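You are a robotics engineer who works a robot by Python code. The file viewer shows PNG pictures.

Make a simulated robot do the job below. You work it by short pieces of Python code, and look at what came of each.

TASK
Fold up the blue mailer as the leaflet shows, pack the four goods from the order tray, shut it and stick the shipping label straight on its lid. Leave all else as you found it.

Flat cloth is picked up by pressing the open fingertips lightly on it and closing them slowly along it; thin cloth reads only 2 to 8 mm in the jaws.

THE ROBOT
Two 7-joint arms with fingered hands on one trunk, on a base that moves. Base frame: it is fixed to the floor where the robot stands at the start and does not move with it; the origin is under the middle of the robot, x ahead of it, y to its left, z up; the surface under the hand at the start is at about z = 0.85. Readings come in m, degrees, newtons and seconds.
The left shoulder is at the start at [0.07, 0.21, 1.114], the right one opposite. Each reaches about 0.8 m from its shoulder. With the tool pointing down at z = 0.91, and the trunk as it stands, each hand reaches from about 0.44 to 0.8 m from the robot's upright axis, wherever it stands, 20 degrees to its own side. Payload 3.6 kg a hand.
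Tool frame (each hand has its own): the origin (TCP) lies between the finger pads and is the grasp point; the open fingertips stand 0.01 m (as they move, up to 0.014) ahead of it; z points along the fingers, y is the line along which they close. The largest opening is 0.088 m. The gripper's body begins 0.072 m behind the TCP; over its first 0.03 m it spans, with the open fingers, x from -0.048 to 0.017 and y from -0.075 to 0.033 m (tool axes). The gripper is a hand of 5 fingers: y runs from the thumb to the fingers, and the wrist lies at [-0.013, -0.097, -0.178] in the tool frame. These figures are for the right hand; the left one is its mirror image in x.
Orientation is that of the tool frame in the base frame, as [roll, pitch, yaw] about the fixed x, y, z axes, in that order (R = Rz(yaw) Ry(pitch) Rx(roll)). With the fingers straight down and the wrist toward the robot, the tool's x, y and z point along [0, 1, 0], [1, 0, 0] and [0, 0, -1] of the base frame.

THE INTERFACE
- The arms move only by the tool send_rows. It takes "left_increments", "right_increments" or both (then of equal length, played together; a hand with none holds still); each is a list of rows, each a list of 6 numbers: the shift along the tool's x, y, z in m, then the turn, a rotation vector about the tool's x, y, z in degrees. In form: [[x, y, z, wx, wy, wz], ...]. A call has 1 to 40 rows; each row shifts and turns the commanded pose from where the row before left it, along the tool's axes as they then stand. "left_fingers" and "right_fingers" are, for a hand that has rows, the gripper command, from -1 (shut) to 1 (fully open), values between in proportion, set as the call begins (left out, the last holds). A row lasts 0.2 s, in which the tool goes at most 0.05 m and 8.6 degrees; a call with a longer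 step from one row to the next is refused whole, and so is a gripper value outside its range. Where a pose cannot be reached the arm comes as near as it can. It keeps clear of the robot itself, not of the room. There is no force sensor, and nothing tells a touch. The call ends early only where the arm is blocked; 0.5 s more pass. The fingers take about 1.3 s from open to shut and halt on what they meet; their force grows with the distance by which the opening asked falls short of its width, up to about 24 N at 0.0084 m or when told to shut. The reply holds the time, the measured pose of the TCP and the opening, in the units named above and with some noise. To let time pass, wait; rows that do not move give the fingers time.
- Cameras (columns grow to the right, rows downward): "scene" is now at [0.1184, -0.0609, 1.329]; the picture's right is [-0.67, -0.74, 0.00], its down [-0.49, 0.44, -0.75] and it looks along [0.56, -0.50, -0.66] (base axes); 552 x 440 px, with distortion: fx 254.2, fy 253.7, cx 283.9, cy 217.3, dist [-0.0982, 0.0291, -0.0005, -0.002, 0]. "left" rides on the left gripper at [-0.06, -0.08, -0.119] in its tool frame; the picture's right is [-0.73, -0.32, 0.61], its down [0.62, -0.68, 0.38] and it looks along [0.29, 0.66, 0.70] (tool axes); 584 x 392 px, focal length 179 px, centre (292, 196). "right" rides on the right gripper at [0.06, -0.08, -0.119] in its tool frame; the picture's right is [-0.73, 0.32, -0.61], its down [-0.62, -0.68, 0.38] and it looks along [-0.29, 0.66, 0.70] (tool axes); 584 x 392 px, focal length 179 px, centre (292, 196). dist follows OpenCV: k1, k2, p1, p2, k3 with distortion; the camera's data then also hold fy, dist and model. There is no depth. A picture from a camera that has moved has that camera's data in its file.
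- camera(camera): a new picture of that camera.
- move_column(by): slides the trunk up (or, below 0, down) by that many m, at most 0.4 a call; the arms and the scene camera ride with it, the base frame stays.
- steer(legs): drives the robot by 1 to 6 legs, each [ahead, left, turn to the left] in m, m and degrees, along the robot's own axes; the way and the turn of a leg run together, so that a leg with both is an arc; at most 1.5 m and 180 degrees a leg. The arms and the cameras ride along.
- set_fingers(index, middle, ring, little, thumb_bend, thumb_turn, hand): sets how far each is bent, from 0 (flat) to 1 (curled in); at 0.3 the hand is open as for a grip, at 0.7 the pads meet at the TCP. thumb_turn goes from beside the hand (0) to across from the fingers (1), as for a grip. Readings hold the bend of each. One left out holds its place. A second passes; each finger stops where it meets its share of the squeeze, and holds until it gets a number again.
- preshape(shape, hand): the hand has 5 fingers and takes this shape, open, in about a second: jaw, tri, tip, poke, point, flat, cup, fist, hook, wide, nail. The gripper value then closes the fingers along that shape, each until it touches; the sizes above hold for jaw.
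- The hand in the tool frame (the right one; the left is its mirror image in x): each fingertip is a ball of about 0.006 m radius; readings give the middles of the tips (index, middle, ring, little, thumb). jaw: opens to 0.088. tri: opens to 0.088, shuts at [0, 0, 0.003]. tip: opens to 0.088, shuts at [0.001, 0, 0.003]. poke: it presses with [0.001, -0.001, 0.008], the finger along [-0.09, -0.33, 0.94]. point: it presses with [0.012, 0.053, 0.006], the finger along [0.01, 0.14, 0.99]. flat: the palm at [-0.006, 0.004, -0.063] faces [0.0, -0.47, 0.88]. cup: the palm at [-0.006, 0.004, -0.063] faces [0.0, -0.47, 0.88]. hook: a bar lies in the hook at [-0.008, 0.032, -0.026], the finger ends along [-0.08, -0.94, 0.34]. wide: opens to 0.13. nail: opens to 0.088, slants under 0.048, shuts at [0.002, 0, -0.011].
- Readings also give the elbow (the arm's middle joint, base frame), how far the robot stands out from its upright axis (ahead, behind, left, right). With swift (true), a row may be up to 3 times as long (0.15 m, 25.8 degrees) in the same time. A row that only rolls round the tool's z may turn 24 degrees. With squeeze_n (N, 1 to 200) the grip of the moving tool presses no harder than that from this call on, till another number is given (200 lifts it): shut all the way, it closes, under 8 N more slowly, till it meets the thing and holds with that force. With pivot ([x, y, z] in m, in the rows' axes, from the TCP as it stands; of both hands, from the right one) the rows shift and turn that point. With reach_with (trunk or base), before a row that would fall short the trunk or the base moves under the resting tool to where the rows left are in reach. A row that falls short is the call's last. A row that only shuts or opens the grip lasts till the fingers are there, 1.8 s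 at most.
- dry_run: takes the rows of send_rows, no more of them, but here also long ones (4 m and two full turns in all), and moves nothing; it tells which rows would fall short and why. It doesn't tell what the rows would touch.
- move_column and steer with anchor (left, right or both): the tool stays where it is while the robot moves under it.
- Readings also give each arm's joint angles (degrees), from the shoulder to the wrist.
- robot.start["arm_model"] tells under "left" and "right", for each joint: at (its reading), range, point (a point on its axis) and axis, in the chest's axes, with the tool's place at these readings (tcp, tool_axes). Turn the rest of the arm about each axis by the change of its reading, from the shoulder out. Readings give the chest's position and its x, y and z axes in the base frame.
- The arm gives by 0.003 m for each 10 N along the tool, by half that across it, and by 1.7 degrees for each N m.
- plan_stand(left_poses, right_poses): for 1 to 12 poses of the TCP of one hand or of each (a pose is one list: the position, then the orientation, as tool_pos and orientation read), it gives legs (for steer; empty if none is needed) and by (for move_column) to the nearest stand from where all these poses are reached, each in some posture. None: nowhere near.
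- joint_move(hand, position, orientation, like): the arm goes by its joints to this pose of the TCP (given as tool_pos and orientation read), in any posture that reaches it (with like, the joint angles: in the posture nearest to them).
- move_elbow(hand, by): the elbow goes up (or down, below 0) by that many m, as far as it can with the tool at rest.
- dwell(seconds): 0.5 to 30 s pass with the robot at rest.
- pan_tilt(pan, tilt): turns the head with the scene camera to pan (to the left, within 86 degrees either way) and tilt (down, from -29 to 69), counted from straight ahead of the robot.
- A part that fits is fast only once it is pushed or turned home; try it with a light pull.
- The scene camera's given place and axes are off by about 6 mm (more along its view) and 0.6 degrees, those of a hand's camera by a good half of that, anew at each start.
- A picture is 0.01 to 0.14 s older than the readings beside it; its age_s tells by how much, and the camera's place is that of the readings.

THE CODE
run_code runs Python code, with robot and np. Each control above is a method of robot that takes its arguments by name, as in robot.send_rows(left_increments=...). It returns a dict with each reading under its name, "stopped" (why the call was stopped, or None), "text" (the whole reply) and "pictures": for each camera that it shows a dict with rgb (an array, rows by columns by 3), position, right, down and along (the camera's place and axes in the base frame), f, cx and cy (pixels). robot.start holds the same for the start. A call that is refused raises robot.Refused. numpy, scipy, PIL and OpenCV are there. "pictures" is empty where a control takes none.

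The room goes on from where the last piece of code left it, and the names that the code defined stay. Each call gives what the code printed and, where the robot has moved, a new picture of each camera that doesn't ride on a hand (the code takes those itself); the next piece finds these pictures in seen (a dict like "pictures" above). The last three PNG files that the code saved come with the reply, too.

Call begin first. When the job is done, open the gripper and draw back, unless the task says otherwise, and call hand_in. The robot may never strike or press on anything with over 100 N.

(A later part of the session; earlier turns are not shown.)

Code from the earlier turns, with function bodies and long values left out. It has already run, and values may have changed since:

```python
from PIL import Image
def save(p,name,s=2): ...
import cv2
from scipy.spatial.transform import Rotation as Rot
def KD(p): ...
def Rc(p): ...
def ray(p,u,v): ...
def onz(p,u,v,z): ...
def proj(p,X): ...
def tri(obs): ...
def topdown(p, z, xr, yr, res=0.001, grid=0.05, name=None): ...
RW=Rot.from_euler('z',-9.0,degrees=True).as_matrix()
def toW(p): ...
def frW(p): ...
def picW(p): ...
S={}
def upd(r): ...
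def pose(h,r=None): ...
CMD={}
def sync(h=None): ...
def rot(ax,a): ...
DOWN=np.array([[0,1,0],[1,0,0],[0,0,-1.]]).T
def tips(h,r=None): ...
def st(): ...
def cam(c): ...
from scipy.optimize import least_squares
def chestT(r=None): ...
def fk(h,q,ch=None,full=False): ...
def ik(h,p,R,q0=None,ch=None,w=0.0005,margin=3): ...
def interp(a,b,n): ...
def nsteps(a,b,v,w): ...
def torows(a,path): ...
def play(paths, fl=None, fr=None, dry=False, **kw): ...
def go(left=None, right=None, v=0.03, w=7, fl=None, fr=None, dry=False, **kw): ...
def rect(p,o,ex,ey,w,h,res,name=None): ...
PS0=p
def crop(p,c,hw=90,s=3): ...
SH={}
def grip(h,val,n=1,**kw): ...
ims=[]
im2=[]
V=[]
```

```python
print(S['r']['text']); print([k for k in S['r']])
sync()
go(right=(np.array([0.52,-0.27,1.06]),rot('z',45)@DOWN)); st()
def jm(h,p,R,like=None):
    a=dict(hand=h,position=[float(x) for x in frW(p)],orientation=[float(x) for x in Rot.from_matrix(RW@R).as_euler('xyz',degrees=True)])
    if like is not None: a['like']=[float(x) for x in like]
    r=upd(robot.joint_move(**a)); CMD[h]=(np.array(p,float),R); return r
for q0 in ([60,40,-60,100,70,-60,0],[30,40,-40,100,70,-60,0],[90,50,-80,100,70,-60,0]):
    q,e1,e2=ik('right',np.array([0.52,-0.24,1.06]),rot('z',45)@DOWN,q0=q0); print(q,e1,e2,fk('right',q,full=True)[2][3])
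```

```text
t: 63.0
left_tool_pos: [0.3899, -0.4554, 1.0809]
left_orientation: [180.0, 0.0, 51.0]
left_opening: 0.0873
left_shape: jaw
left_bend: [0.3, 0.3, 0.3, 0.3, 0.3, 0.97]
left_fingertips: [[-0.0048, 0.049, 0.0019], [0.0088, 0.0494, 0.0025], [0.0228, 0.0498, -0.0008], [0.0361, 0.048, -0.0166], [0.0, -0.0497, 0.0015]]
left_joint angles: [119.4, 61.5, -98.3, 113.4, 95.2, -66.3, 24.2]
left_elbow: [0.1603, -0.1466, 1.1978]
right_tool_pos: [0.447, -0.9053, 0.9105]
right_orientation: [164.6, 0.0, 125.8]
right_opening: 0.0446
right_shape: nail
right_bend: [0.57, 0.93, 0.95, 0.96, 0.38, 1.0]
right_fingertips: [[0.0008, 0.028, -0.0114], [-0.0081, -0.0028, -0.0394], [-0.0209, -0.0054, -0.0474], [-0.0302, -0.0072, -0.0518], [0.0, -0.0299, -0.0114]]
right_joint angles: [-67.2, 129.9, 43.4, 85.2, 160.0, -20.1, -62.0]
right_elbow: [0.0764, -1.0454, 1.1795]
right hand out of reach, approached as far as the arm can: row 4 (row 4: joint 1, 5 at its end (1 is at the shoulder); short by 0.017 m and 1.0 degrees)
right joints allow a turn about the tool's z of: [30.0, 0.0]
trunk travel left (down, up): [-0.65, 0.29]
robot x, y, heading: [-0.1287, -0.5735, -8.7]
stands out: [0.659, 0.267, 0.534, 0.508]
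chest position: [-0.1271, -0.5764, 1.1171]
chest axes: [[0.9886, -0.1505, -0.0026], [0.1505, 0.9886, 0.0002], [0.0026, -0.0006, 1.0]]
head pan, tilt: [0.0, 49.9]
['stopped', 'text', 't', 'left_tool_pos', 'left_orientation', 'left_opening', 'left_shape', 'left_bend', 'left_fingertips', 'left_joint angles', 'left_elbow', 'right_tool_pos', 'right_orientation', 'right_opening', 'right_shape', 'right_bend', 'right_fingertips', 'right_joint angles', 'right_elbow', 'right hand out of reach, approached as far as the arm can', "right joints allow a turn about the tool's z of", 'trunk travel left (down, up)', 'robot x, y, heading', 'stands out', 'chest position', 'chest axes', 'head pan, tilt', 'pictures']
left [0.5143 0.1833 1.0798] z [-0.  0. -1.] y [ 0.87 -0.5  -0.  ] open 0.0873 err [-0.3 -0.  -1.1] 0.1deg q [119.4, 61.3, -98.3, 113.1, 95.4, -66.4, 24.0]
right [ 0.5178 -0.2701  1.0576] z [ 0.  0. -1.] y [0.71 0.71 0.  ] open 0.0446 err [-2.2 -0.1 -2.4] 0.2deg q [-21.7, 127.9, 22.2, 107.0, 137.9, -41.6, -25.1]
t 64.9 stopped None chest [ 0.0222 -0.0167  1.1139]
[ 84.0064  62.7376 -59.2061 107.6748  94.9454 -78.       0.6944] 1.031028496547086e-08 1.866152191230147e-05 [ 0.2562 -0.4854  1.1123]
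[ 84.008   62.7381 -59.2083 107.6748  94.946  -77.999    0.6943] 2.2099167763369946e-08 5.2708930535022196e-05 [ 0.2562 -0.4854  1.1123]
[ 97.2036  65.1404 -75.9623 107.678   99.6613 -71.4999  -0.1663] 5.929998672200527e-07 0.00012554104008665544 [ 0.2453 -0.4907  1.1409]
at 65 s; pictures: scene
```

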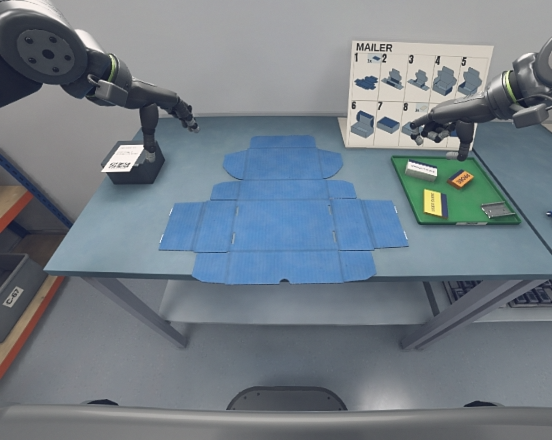

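```python
def T2(*a): 
    X,e=tri([(p,(u+.5)/2-.5,(v+.5)/2-.5) for p,u,v in a]); print(X,[list(map(float,x)) for x in e]); return X
print('inner front',end=' ');T2((V[1],231,544),(V[0],459,491))
print('inner back',end=' ');T2((V[1],541,469),(V[2],438,603),(V[0],595,456))
print('slot2 a',end=' ');T2((V[1],411,256),(V[2],241,267),(V[0],514,310))
print('slot2 b',end=' ');T2((V[1],453,267),(V[2],324,284),(V[0],540,311))
print('slot1 b',end=' ');T2((V[1],324,231),(V[2],44,223),(V[0],469,304))
print('slot1 a',end=' ');T2((V[1],251,213),(V[0],436,301))
print('back ear',end=' ');T2((V[1],564,358),(V[2],495,407),(V[0],612,374))
print('tray corner',end=' ');T2((V[1],718,519),(V[2],692,564))
upd(robot.move_column(by=0.12)); sync()
jm('right',np.array([0.52,-0.24,1.16]),rot('z',45)@DOWN,like=[100,60,-80,107,100,-70,0]); st()
```

```text
inner front [ 0.459  -0.2837  0.846 ] [[0.7, -1.6], [-0.2, 0.7]]
inner back [ 0.6023 -0.2794  0.8456] [[-0.3, -0.4], [0.3, -0.2], [0.1, 0.3]]
slot2 a [ 0.5506 -0.1145  0.8485] [[-0.8, -0.6], [0.5, 1.0], [0.3, -0.0]]
slot2 b [ 0.5831 -0.1121  0.8483] [[-0.3, -0.9], [0.7, 0.7], [-0.1, 0.3]]
slot1 b [ 0.5009 -0.1153  0.8491] [[-0.5, -0.5], [0.9, 0.5], [0.1, 0.2]]
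slot1 a [ 0.4703 -0.1156  0.8474] [[0.5, -0.3], [-0.2, 0.2]]
back ear [ 0.6639 -0.1887  0.8493] [[-0.5, -0.5], [0.4, 0.7], [0.1, -0.0]]
tray corner [ 1.1793 -0.3956  0.6426] [[-2.7, -1.3], [3.1, 1.4]]
left [0.5151 0.1839 1.2004] z [-0.  0. -1.] y [ 0.87 -0.5  -0.  ] open 0.0873 err [-0.3 -0.2  1.4] 0.1deg q [119.9, 61.2, -97.9, 112.8, 96.0, -67.0, 23.8]
right [ 0.5205 -0.2383  1.1595] z [-0. -0. -1.] y [ 0.71  0.7  -0.  ] open 0.0446 err [ 0.5  1.7 -0.5] 0.3deg q [96.8, 66.1, -77.9, 109.7, 98.4, -69.2, 0.7]
t 70.2 stopped None chest [ 0.0224 -0.0177  1.2282]
at 70 s; pictures: scene
```

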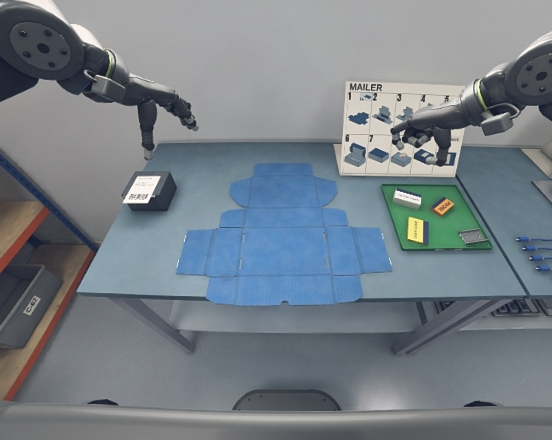

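```python
def short(r): return [ (k,r[k]) for k in r if 'reach' in k or 'block' in k]
_play=play
def play(paths,fl=None,fr=None,dry=False,**kw):
    r=_play(paths,fl,fr,dry,**kw)
    if not dry and short(r):
        print('SHORT',short(r))
        for h in paths: sync(h)
    return r
MIR=np.diag([1,-1,1.])
YC=-0.008
def mir(pr):
    p,R=pr; p=np.array(p,float); return np.array([p[0],2*YC-p[1],p[2]]), MIR@R@np.diag([-1,1,1.])
CAL=[('right',v) for v in V]+[('scene',PS0)]
views=[([0.52,-0.24,1.05],rot('z',45)@DOWN),([0.55,-0.16,1.0],rot('z',10)@rot('y',5)@DOWN),([0.58,-0.13,0.98],rot('z',80)@DOWN),([0.66,-0.14,1.0],rot('z',30)@rot('y',-5)@DOWN),([0.56,-0.17,1.05],rot('z',60)@rot('x',-25)@DOWN),([0.50,-0.16,0.95],rot('z',45)@rot('y',-15)@DOWN)]
park=(np.array([0.50,-0.33,1.12]),rot('z',40)@DOWN)
go(left=mir(park))
for p_,R_ in views:
    go(right=(np.array(p_),R_)); upd(robot.dwell(seconds=0.5)); CAL.append(('right',cam('right')))
go(right=park)
for p_,R_ in views:
    go(left=mir((p_,R_))); upd(robot.dwell(seconds=0.5)); CAL.append(('left',cam('left')))
go(left=mir(park))
for pan,tilt in [(0,35),(20,55),(-20,55),(0,65),(0,50)]:
    upd(robot.pan_tilt(pan=pan,tilt=tilt)); CAL.append(('scene',cam('scene')))
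st()
ims=[cv2.resize(p['rgb'],(292,196),interpolation=cv2.INTER_AREA) for c,p in CAL]
while len(ims)%5: ims.append(ims[0]*0)
Image.fromarray(np.vstack([np.hstack(ims[i:i+5]) for i in range(0,len(ims),5)])).save('a.png')
```

```text
left [0.501  0.3134 1.1196] z [-0. -0. -1.] y [ 0.76 -0.64 -0.  ] open 0.0873 err [ 1.  -0.6 -0.4] 0.2deg q [117.7, 80.2, -109.5, 108.2, 105.6, -59.9, -14.8]
right [ 0.5018 -0.3327  1.119 ] z [-0. -0. -1.] y [ 0.76  0.65 -0.  ] open 0.0446 err [ 1.8 -2.7 -1. ] 0.4deg q [93.5, 80.4, -82.4, 109.8, 101.0, -63.8, -11.1]
t 113.0 stopped None chest [ 0.0218 -0.0173  1.2379]
at 113 s; pictures: scene, a.png
```

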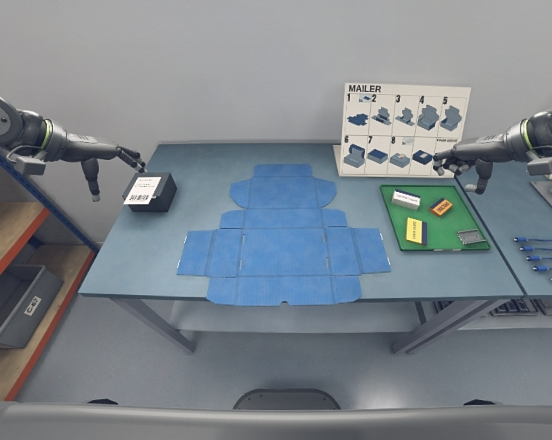

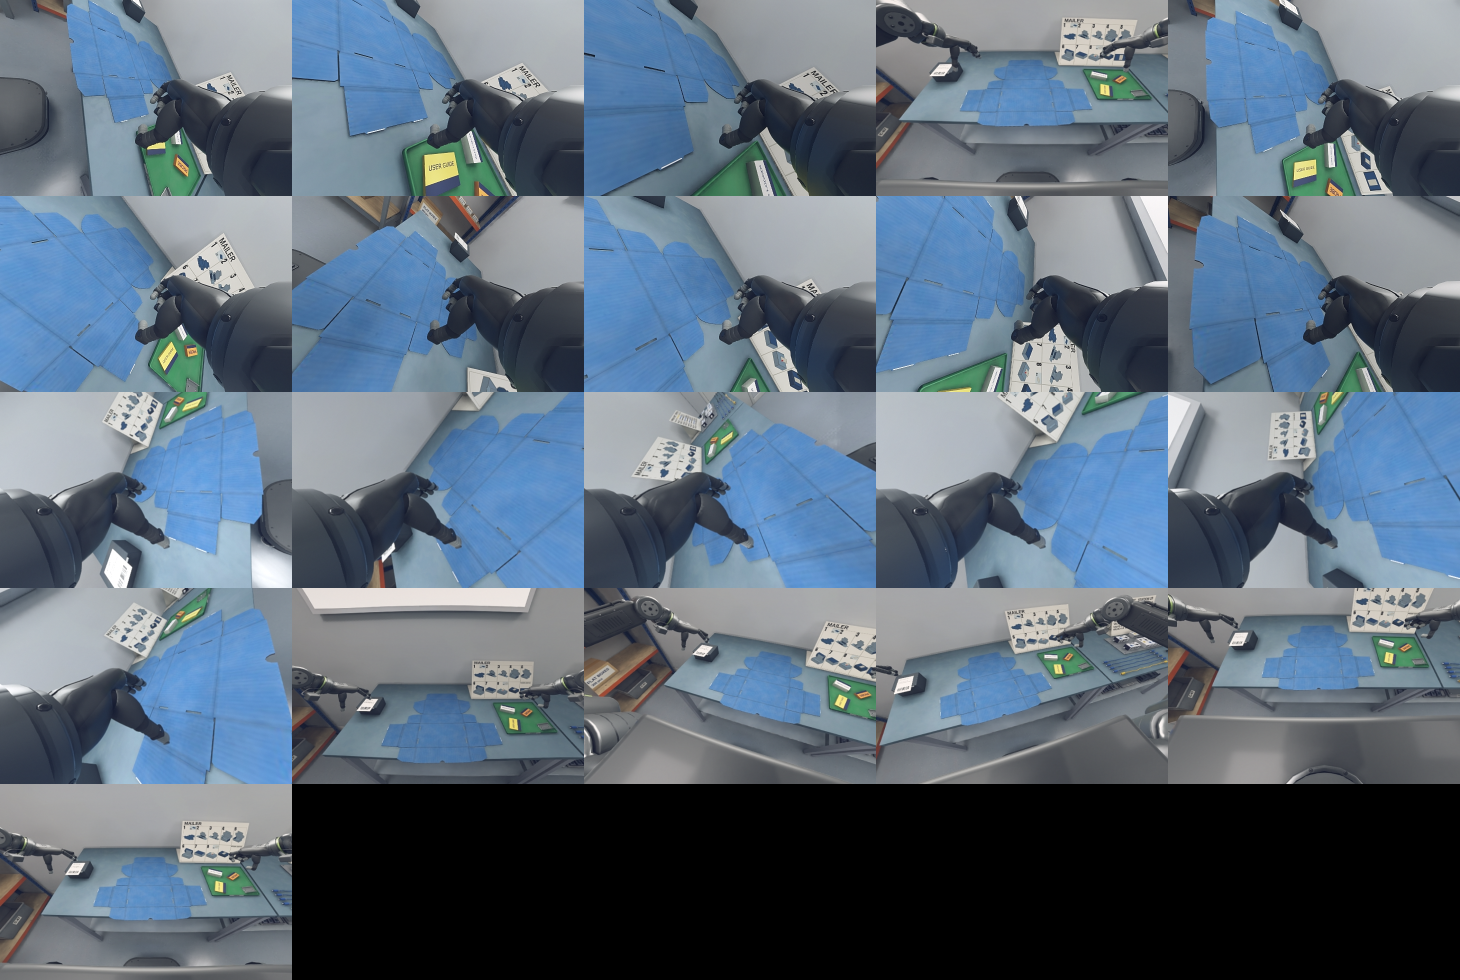

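```python
from scipy.ndimage import map_coordinates, gaussian_filter
def corr(p,d):
    q=dict(p); R=Rc(p); q['position']=p['position']+R@d[:3]; R2=R@Rot.from_rotvec(d[3:]).as_matrix()
    q['right'],q['down'],q['along']=R2.T; return q
# params: x,y,yaw,z, A1,B1,Ai,Bi,B2,Bd,Bt,At
m0=np.array([0.527,-0.009,0.012,0.851, 0.155,0.189,0.072,0.280,0.190,0.177,0.106,0.372])
def segs(m):
    A1,B1,Ai,Bi,B2,Bd,Bt,At=m[4:]; L=[]
    for s in(1,-1):
        L+=[((-A1,s*.02),(-A1,s*.11),(-1,0)),((-.128,s*B1),(-.088,s*B1),(0,s)),((-Ai,s*.21),(-Ai,s*.27),(-1,0)),((Ai,s*.21),(Ai,s*.27),(1,0)),((-.018,s*Bi),(.018,s*Bi),(0,s)),((.088,s*B2),(.128,s*B2),(0,s)),((.228,s*Bd),(.266,s*Bd),(0,s)),((.312,s*Bt),(.352,s*Bt),(0,s)),((At,s*.005),(At,s*.085),(1,0))]
    P=[];N=[];Tn=[]
    for a,b,n in L:
        for t in np.linspace(0,1,7): P.append(np.array(a)*(1-t)+np.array(b)*t);N.append(n)
    P=np.array(P);N=np.array(N,float);R=Rot.from_euler('z',m[2]).as_matrix()
    P3=np.c_[P,np.zeros(len(P))]@R.T+[m[0],m[1],m[3]]; N3=np.c_[N,np.zeros(len(P))]@R.T
    return P3,N3,np.cross(N3,[0,0,1])
ci={'right':0,'left':1,'scene':2}
def camd(x,c): return x[12+6*ci[c]:18+6*ci[c]]
F=[gaussian_filter(p['rgb'][...,2].astype(float)-p['rgb'][...,0],0.5) for c,p in CAL]
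G=[gaussian_filter(p['rgb'][...,1].astype(float),0.5) for c,p in CAL]
def normals(q,P3,N3,T3):
    uv=proj(q,P3); t=proj(q,P3+T3*.001)-uv; n=np.c_[t[:,1],-t[:,0]]; n/=np.linalg.norm(n,axis=1,keepdims=True)
    n*=np.sign(np.sum(n*(proj(q,P3+N3*.001)-uv),1))[:,None]; return uv,n
def measure(x,rng):
    P3,N3,T3=segs(x[:12]); obs=[]
    for k,(c,p) in enumerate(CAL):
        uv,n=normals(corr(p,camd(x,c)),P3,N3,T3); H,Wd=F[k].shape; o=[]
        s=np.arange(-rng,rng+.01,.25)
        for i in range(len(uv)):
            if not np.isfinite(uv[i]).all(): continue
            if not(rng<uv[i,0]<Wd-1-rng and rng<uv[i,1]<H-1-rng): continue
            pts=uv[i]+s[:,None]*n[i]; f=map_coordinates(F[k],[pts[:,1],pts[:,0]],order=1); g=map_coordinates(G[k],[pts[:,1],pts[:,0]],order=1)
            hi=f[:4].mean();lo=f[-4:].mean()
            if hi<62 or hi-lo<28 or g[-4:].mean()<75: continue
            j=np.argmax(f<(hi+lo)/2)
            if j==0: continue
            ss=s[j-1]+.25*(f[j-1]-(hi+lo)/2)/(f[j-1]-f[j]); o.append((i,*(uv[i]+ss*n[i]),*n[i]))
        obs.append(np.array(o).reshape(-1,5))
    return obs
def resid(x,obs,split=False):
    P3,N3,T3=segs(x[:12]); out=[]
    for k,(c,p) in enumerate(CAL):
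        o=obs[k]; d=camd(x,c)+x[30+6*k:36+6*k]; uv=proj(corr(p,d),P3[o[:,0].astype(int)]); out.append(np.sum((uv-o[:,1:3])*o[:,3:5],1)/0.6)
    if split: return out
    pr=[x[12:30]/np.array(([.003]*3+[.006]*3)*2+[.005,.005,.008]+[.01]*3), x[30:]/np.array(([.0006]*3+[.002]*3)*len(CAL))]
    return np.concatenate(out+pr)
x=np.r_[m0,np.zeros(18+6*len(CAL))]
for rng in(9,6,4):
    obs=measure(x,rng); s=least_squares(resid,x,args=(obs,),loss='soft_l1',x_scale=0.001,max_nfev=12); x=s.x
    print(x[:12],[ (len(o),round(float(np.std(r)*.6),2)) for o,r in zip(obs,resid(x,obs,True))])
for c in ci: print(c,camd(x,c)[:3]*1000,np.degrees(camd(x,c)[3:]))
print(np.std(x[30:].reshape(-1,6),0))
XB=x.copy()
```

```text
[ 0.5227 -0.0052  0.0206  0.8517  0.1533  0.1895  0.0722  0.2793  0.1893  0.1769  0.1046  0.3722] [(106, 0.35), (72, 0.56), (58, 0.54), (125, 0.22), (107, 0.41), (78, 0.79), (67, 0.37), (65, 0.52), (79, 0.48), (78, 0.72), (87, 0.8), (65, 0.68), (50, 1.38), (52, 1.71), (61, 1.16), (52, 0.57), (125, 0.25), (126, 0.2), (125, 0.23), (125, 0.22), (125, 0.2)]
[ 0.5202 -0.0033  0.0243  0.8514  0.1535  0.1898  0.0723  0.2797  0.1897  0.1771  0.1047  0.3729] [(109, 0.21), (84, 0.48), (66, 0.36), (126, 0.2), (109, 0.27), (81, 0.27), (82, 0.29), (67, 0.46), (83, 0.38), (84, 0.27), (107, 0.26), (70, 0.26), (76, 0.26), (55, 0.56), (76, 0.28), (64, 0.3), (126, 0.23), (126, 0.19), (126, 0.18), (126, 0.19), (126, 0.2)]
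[ 0.5202 -0.0033  0.0244  0.8514  0.1535  0.1899  0.0723  0.2797  0.1897  0.177   0.1047  0.3729] [(110, 0.2), (82, 0.41), (69, 0.29), (126, 0.18), (110, 0.25), (82, 0.22), (84, 0.29), (67, 0.4), (84, 0.32), (85, 0.27), (112, 0.27), (70, 0.28), (73, 0.2), (54, 0.3), (78, 0.26), (74, 0.23), (126, 0.21), (126, 0.17), (126, 0.16), (126, 0.17), (126, 0.17)]
right [-1.1693  0.4671 -2.3179] [-0.063  -0.0369  0.0849]
left [-2.2487 -1.4208  7.3418] [0.008  0.0388 0.3349]
scene [-3.2948  1.835  -6.9374] [-0.2538 -0.5499 -0.0338]
[0.0005 0.0004 0.0004 0.0007 0.0007 0.0006]
at 113 s; pictures: none, as the robot has not moved
```

```python
CD={c:camd(XB,c).copy() for c in ci}
def cam(c):
    return corr(picW(robot.camera(camera=c)['pictures'][c]),CD[c])
BX={'o':np.array([XB[0],XB[1],0.]),'yaw':np.degrees(XB[2])}
def RB(): return rot('z',BX['yaw'])
def Bp(a,b,z): return BX['o']+RB()@np.array([a,b,z])
def toB(p): return (np.asarray(p)-BX['o'])@RB()
def picB(p):
    q=dict(p); q['position']=toB(p['position'])
    for k in('right','down','along'): q[k]=RB().T@np.asarray(p[k])
    return q
def calp(k): c,p=CAL[k]; return corr(p,camd(XB,c)+XB[30+6*k:36+6*k])
topdown(picB(calp(5)),0.8514,(-0.17,0.39),(-0.3,0.13),res=0.0005,grid=0.02,name='a.png')
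p=cam('scene'); print(toB(onz(p,100,295.5,0.85)),toB(onz(p,470,298.5,0.85)))
topdown(picB(calp(9)),0.8514,(-0.17,0.17),(-0.3,0.05),res=0.0003,grid=0.02,name='b.png')
```

```text
[-0.1308  0.4645  0.85  ] [-0.1553 -0.4649  0.85  ]
at 113 s; pictures: a.png, b.png
```

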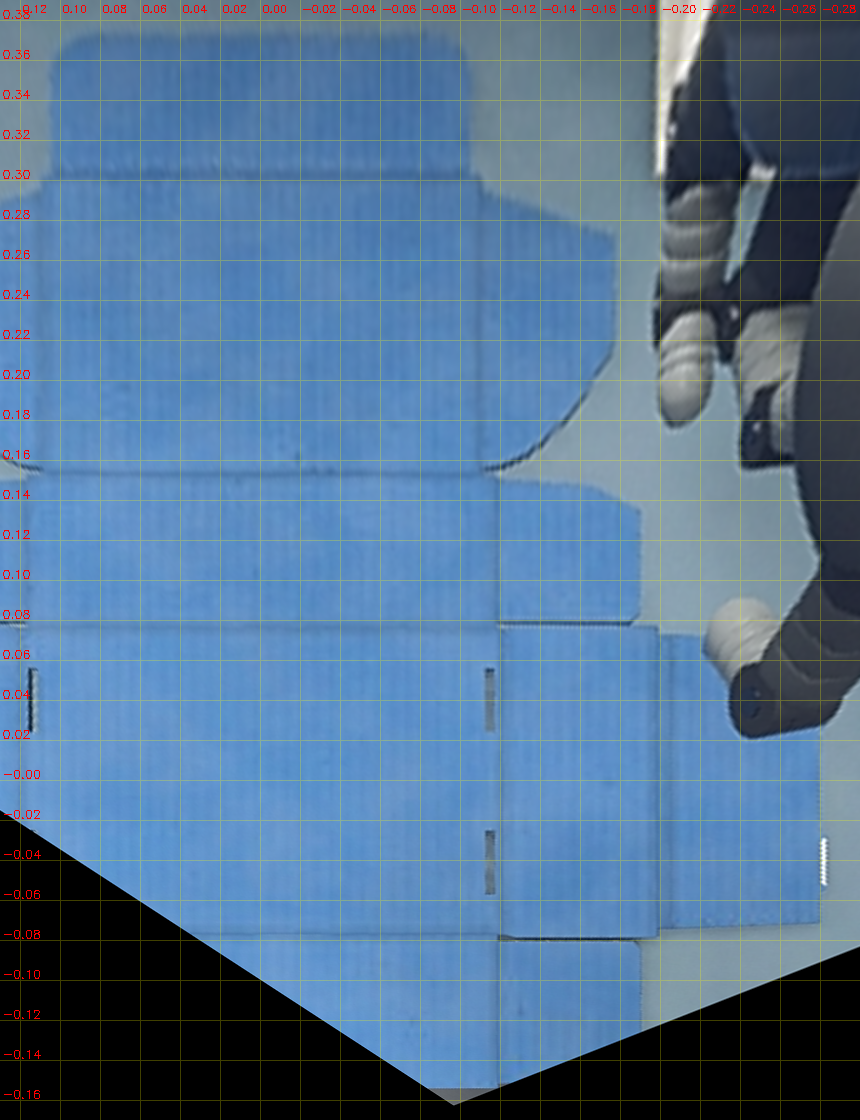

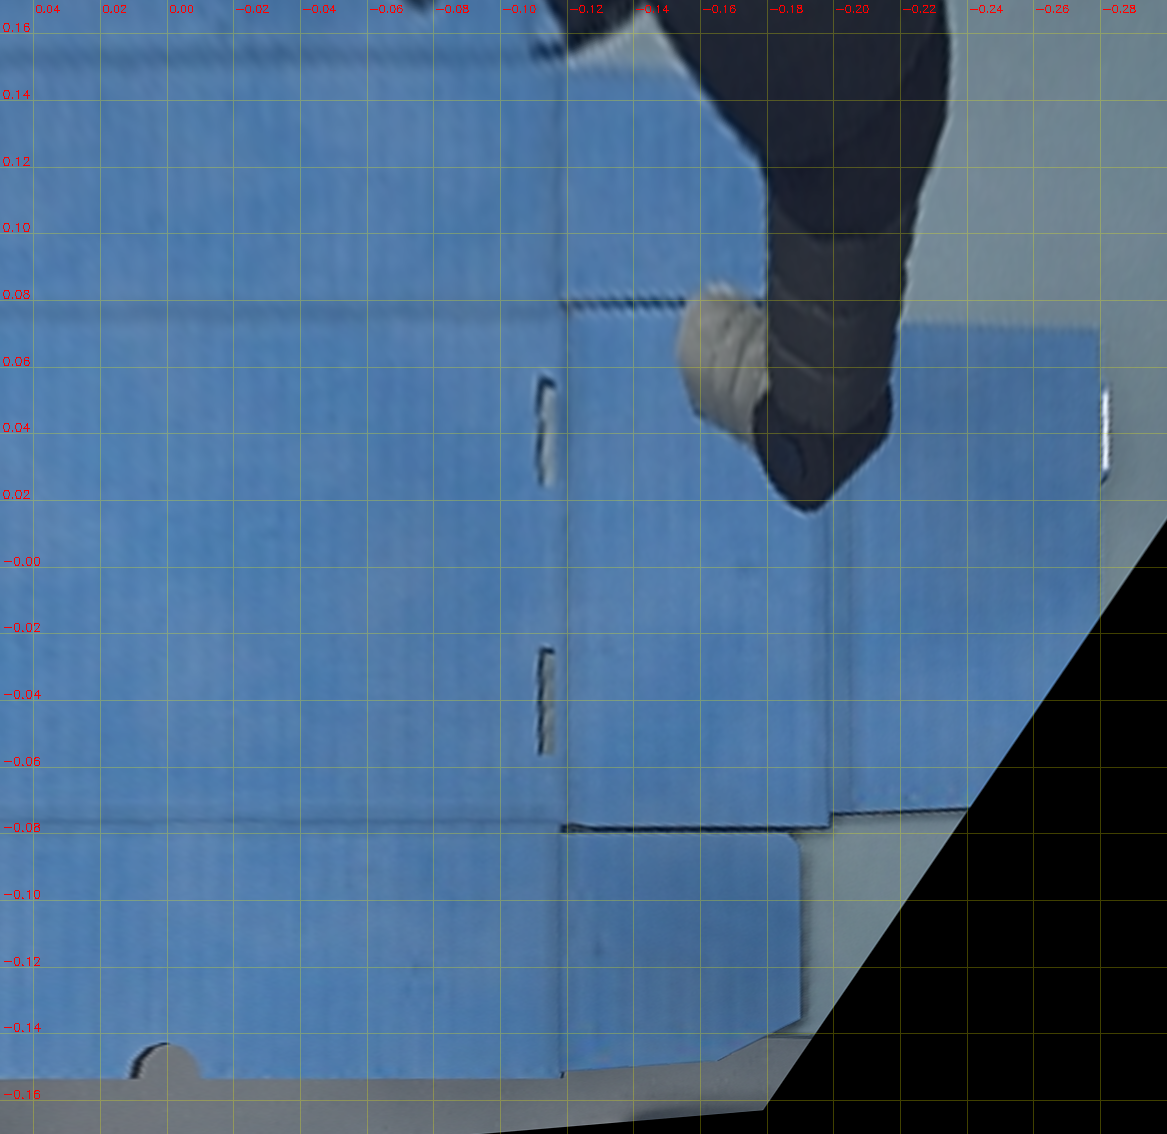

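```python
upd(robot.steer(legs=[[-0.09,0.012,0]])); upd(robot.pan_tilt(pan=0,tilt=45)); sync()
def ori(yaw,pitch=0,roll=0,B=True):
    return (RB() if B else np.eye(3))@rot('z',yaw)@rot('y',-pitch)@rot('x',roll)@DOWN
def avg(h,n=2):
    ps=[];Rs=[]
    for i in range(n):
        upd(robot.dwell(seconds=0.5)); p,R=pose(h); ps.append(p);Rs.append(R)
    return np.mean(ps,0),Rot.from_matrix(Rs).mean().as_matrix()
def fine(h,p,R,**kw):
    go(**{h:(p,R)},**kw); CMD[h]=avg(h); go(**{h:(p,R)})
upd(robot.preshape(shape='point',hand='right'))
TP=np.array(S['r']['right_fingertips'][0]); print(TP)
Rf=ori(20,45)
for th in (0,60,130):
    t=np.radians(th); tip=Bp(-0.0765-0.07*np.cos(t)-.007*np.sin(t),-0.05,0.8505+0.07*np.sin(t)-.007*np.cos(t))
    print(ik('right',tip-Rf@TP,Rf,q0=[30,30,-30,100,60,-20,0]))
print(ik('left',Bp(0.04,0.04,0.86),ori(-70)))
fine('left',Bp(0.04,0.04,0.885),ori(-70)); st()
im=[topdown(picB(calp(k)),0.85,(-0.17,-0.11),(-0.3,0.3),res=0.0005,grid=0.01) for k in(0,4,10,15)]
Image.fromarray(np.vstack(im)).save('a.png')
```

```text
[ 0.0117  0.0538 -0.001 ]
(array([-14.3686,  26.925 , -36.6648, 103.9942,  86.8462,  19.6216, -71.0238]), np.float64(3.518799048680484e-07), np.float64(7.060449300361539e-05))
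(array([-18.3577,  15.6778, -21.3825, 114.7491, -17.7445, -10.7814,  25.1898]), np.float64(4.127829738554703e-06), np.float64(0.001315475779309128))
(array([ -4.9615,  10.1814, -18.4811, 102.6203,  12.2227, -12.5873,  -4.1243]), np.float64(2.0981296720354754e-06), np.float64(0.0010301100448168504))
(array([  74.8276,   12.6655, -104.4817,   43.0353,  126.0977,  -41.2289,  -57.691 ]), np.float64(2.017669608136169e-06), np.float64(0.0003692930023469364))
left [0.5576 0.0377 0.8858] z [-0.01  0.   -1.  ] y [ 0.37 -0.93 -0.  ] open 0.0873 err [-1.6 -0.   0.8] 0.6deg q [76.0, 16.7, -99.1, 50.6, 116.7, -43.1, -49.7]
right [ 0.4115 -0.3223  1.1196] z [-0. -0. -1.] y [ 0.77  0.64 -0.  ] open 0.0 err [-1.  -1.1 -0.3] 0.1deg q [93.5, 80.6, -82.3, 110.3, 100.6, -63.7, -10.3]
t 123.2 stopped None chest [-0.0667 -0.0059  1.2371]
at 123 s; pictures: scene, a.png
```

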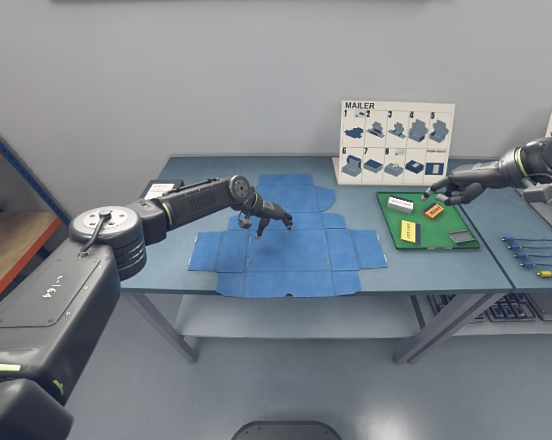

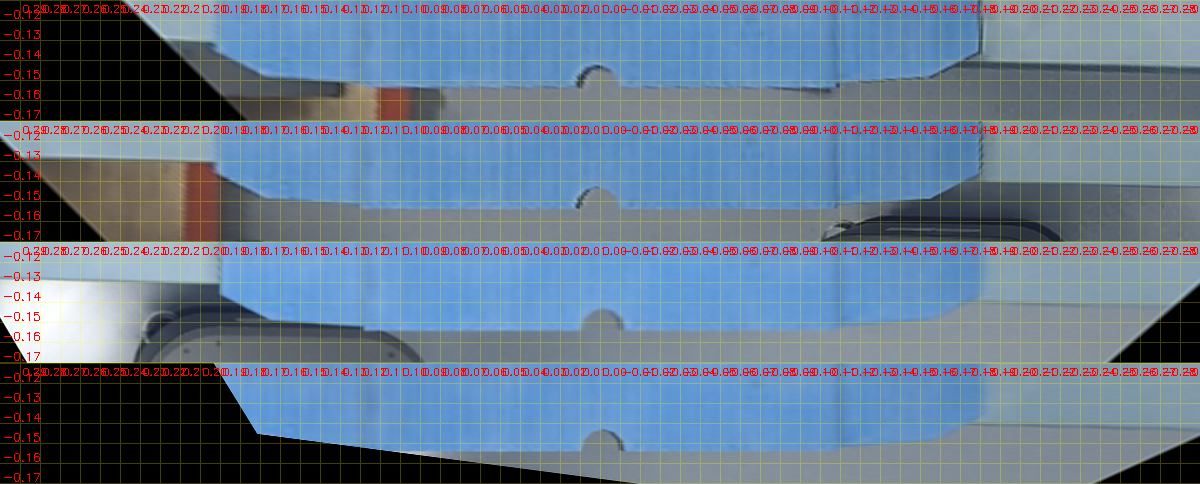

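```python
def tipgo(h,tp,pts,R=None,**kw):
    # pts: list of world points (or (point,R)) for the tool-frame point tp
    L=[]
    for q in pts:
        if isinstance(q,tuple): q,RR=q
        else: RR=R if R is not None else CMD[h][1]
        L.append((np.array(q)-RR@tp,RR))
    return go(**{h:L},**kw)
tipgo('right',TP,[Bp(-0.19,-0.10,0.95),Bp(-0.175,-0.04,0.84)],Rf); CMD['right']=avg('right')
for z in (0.868,0.863,0.861,0.859,0.857,0.855):
    go(left=(Bp(0.04,0.04,z),None),v=0.01); print(z,pose('left')[0],tips('left')[[0,1,2,4],2],S['r']['left_opening'])
tipgo('right',TP,[Bp(-0.148,-0.04,0.838)],Rf,v=0.01); st(); print(toB(tips('right')))
p=cam('scene'); Image.fromarray(crop(p,Bp(0,0,0.87),110,4)).save('a.png'); save(cam('right'),'b.png')
```

```text
0.868 [0.5588 0.0381 0.8688] [0.8668 0.8661 0.8692 0.8675] 0.0873
0.863 [0.5606 0.0384 0.8629] [0.8609 0.8602 0.8633 0.8616] 0.0873
0.861 [0.5602 0.0385 0.8633] [0.8614 0.8607 0.8639 0.8618] 0.0873
0.859 [0.5603 0.0389 0.8628] [0.861  0.8604 0.8636 0.8612] 0.0878
0.857 [0.559  0.0396 0.8624] [0.8609 0.8587 0.8636 0.8605] 0.0874
0.855 [0.5587 0.0401 0.862 ] [0.8606 0.8584 0.8633 0.86  ] 0.0875
left [0.5589 0.0397 0.862 ] z [ 0.   -0.02 -1.  ] y [ 0.37 -0.93  0.02] open 0.0879 err [-0.3  2.   7. ] 1.0deg q [72.7, 14.5, -98.3, 45.1, 119.7, -42.0, -55.7]
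right [ 0.3433 -0.0719  0.7983] z [ 0.66  0.26 -0.7 ] y [0.66 0.26 0.71] open 0.0 err [ 0.6 -0.5 -1. ] 0.3deg q [33.1, 40.8, -102.5, 102.8, -67.5, -63.7, 119.3]
t 133.2 stopped None chest [-0.0682 -0.0052  1.2367]
[[-0.1482 -0.0403  0.8354]
 [-0.2113 -0.0848  0.8279]
 [-0.2121 -0.099   0.8296]
 [-0.2105 -0.1092  0.8324]
 [-0.1823 -0.0502  0.833 ]]
at 133 s; pictures: scene, a.png, b.png
```

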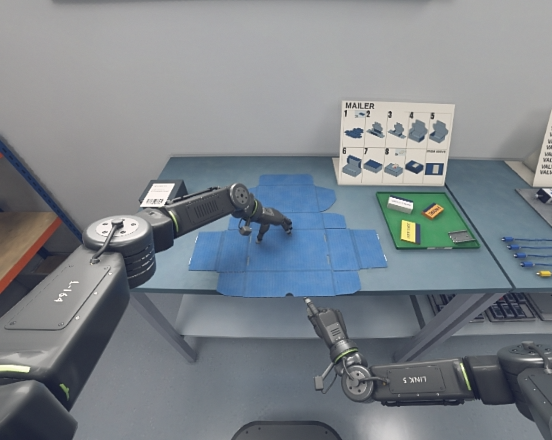

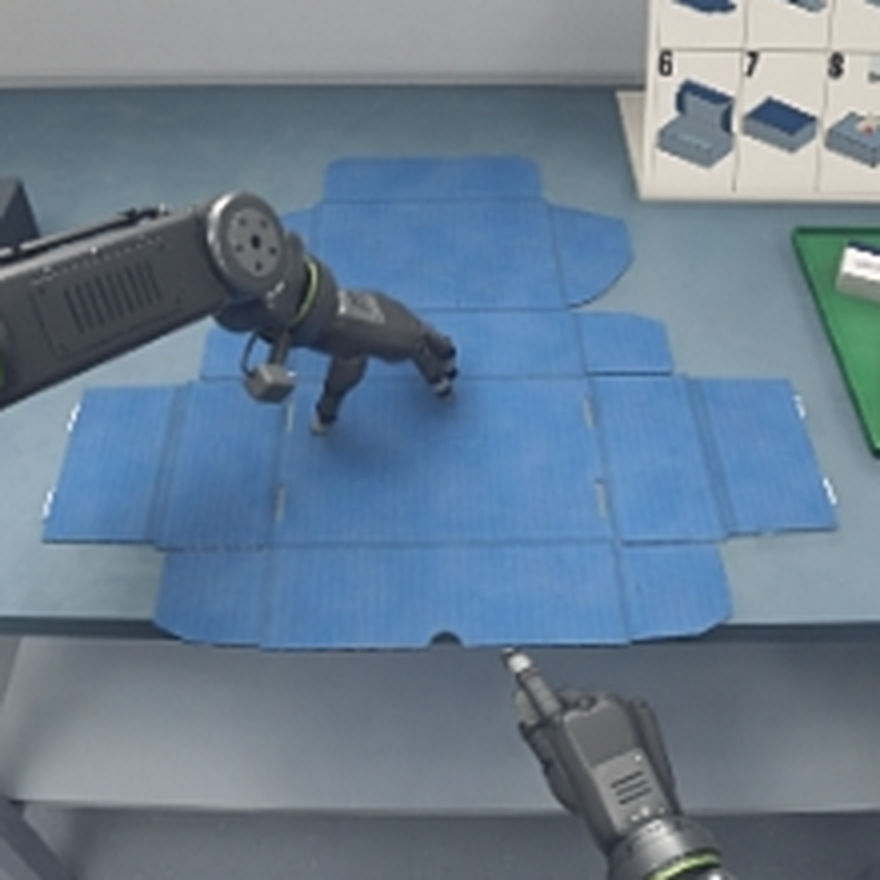

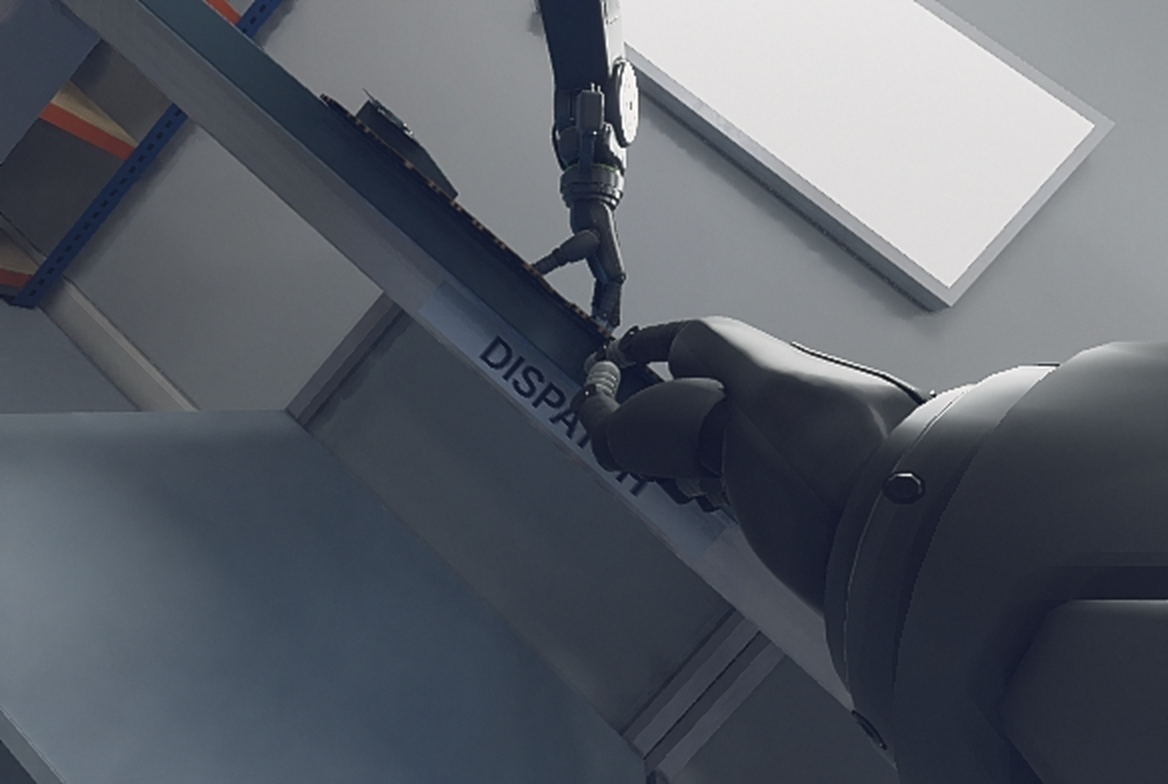

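```python
go(left=(Bp(0.04,0.04,0.859),None),v=0.01)
def farc(th,r,b=-0.04,off=0.008):
    t=np.radians(th); return Bp(-0.0765-r*np.cos(t)-off*np.sin(t),b,0.8505+r*np.sin(t)-off*np.cos(t))
pts=[farc(0,0.070),farc(8,0.069),farc(16,0.066),farc(25,0.063),farc(35,0.06),farc(45,0.058),farc(60,0.056)]
tipgo('right',TP,pts,Rf,v=0.008); st()
p=cam('scene'); Image.fromarray(crop(p,Bp(0,0,0.87),110,4)).save('a.png'); save(cam('left'),'b.png')
```

```text
left [0.5594 0.0387 0.8673] z [-0.01  0.01 -1.  ] y [ 0.37 -0.93 -0.02] open 0.0831 err [0.2 1.  8.3] 1.0deg q [74.0, 13.8, -99.5, 44.8, 118.7, -43.4, -53.6]
right [ 0.3804 -0.074   0.8561] z [ 0.66  0.26 -0.7 ] y [0.65 0.26 0.71] open 0.0808 err [ 1.1 -3.5 -0.1] 0.4deg q [39.3, 44.5, -99.2, 111.0, -58.7, -59.9, 112.5]
t 137.0 stopped None chest [-0.0677 -0.0067  1.2363]
at 137 s; pictures: scene, a.png, b.png
```

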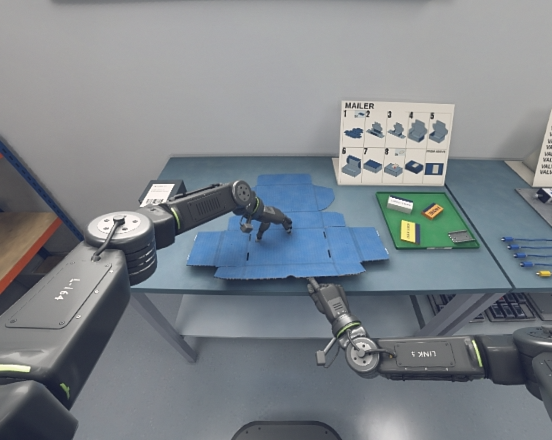

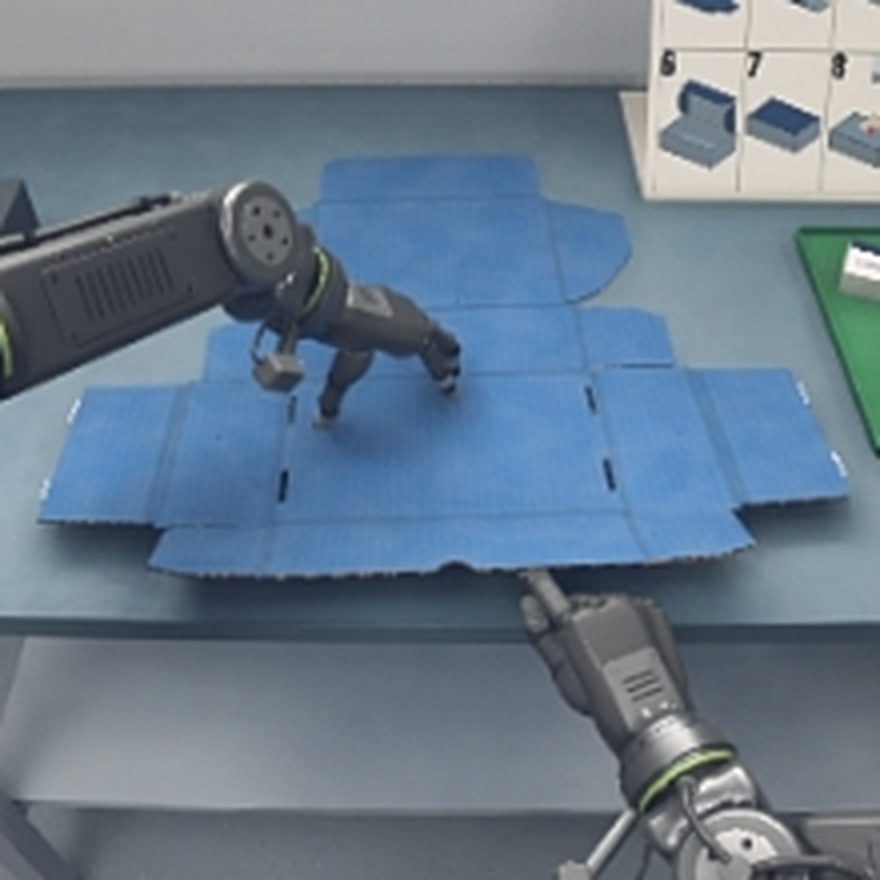

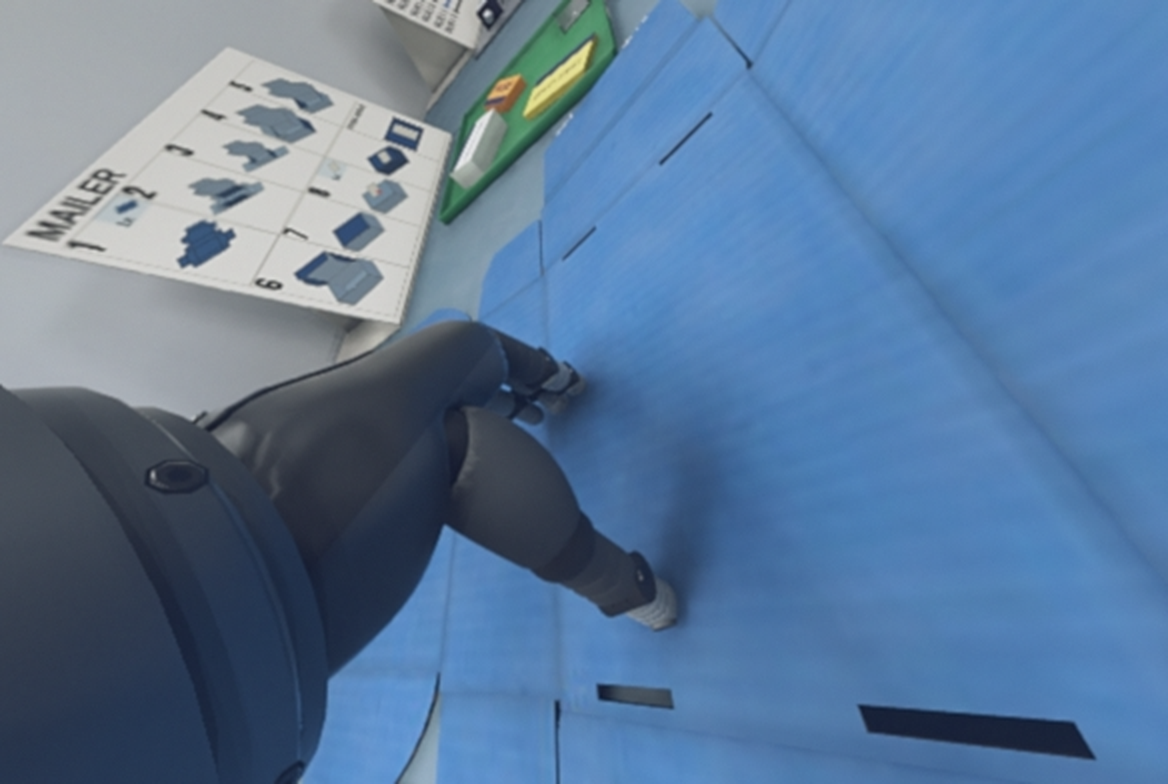

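```python
print(S['r']['right_fingertips'],S['r']['right_bend'],S['r']['right_shape'])
tipgo('right',TP,pts[::-1][1:]+[Bp(-0.15,-0.04,0.838)],Rf,v=0.01); st()
go(left=(Bp(0.04,0.04,0.89),None),v=0.015)
print(S['r']['right_fingertips'],S['r']['right_bend'])
for a in(-0.045,0.02): print(ik('left',Bp(a,0.02,0.86),ori(-88)))
go(left=(Bp(-0.045,0.02,0.885),ori(-88))); st()
p=cam('scene'); topdown(picB(p),0.8514,(-0.2,0.4),(-0.32,0.32),res=0.0007,grid=0.04,name='a.png')
```

```text
[[0.0105, 0.0506, -0.0001], [-0.0079, -0.0057, -0.0477], [-0.021, -0.0084, -0.0529], [-0.0311, -0.0079, -0.0563], [0.0145, 0.0255, -0.0235]] [0.31, 1.0, 1.0, 1.0, 0.99, 0.87] point
left [0.5581 0.0388 0.8625] z [ 0.   -0.01 -1.  ] y [ 0.37 -0.93  0.01] open 0.088 err [-1.1  1.1  3.5] 0.5deg q [73.1, 14.6, -98.6, 45.4, 119.2, -42.5, -55.0]
right [ 0.3413 -0.0732  0.8001] z [ 0.66  0.26 -0.71] y [0.66 0.26 0.71] open 0.0808 err [ 0.5 -1.8  0.8] 0.2deg q [32.6, 41.0, -102.1, 102.8, -68.0, -63.5, 119.3]
t 139.9 stopped None chest [-0.0689 -0.0062  1.2372]
[[0.0107, 0.0524, 0.0002], [-0.0079, -0.0057, -0.0477], [-0.021, -0.0084, -0.0529], [-0.0311, -0.0079, -0.0563], [0.0145, 0.0255, -0.0235]] [0.29, 1.0, 1.0, 1.0, 0.99, 0.87]
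(array([  73.5292,   21.5605, -100.9156,   67.2051,  114.7812,  -43.0471,  -57.6408]), np.float64(4.285256634871604e-09), np.float64(5.261542909040882e-06))
(array([ 71.2029,   6.7073, -94.238 ,  33.1411, 123.0483, -56.3071, -76.6048]), np.float64(1.2212991447287393e-07), np.float64(5.646129469715453e-05))
left [0.474  0.0161 0.8858] z [-0.01 -0.   -1.  ] y [ 0.06 -1.    0.  ] open 0.088 err [-0.7  0.4  0.8] 0.4deg q [78.6, 23.5, -103.8, 72.0, 117.5, -42.8, -54.9]
right [ 0.3412 -0.0735  0.7997] z [ 0.66  0.26 -0.71] y [0.66 0.26 0.71] open 0.0808 err [ 0.5 -2.1  0.4] 0.1deg q [32.8, 41.4, -102.1, 103.7, -67.7, -63.6, 118.7]
t 142.9 stopped None chest [-0.0676 -0.0068  1.2339]
at 143 s; pictures: scene, a.png
```

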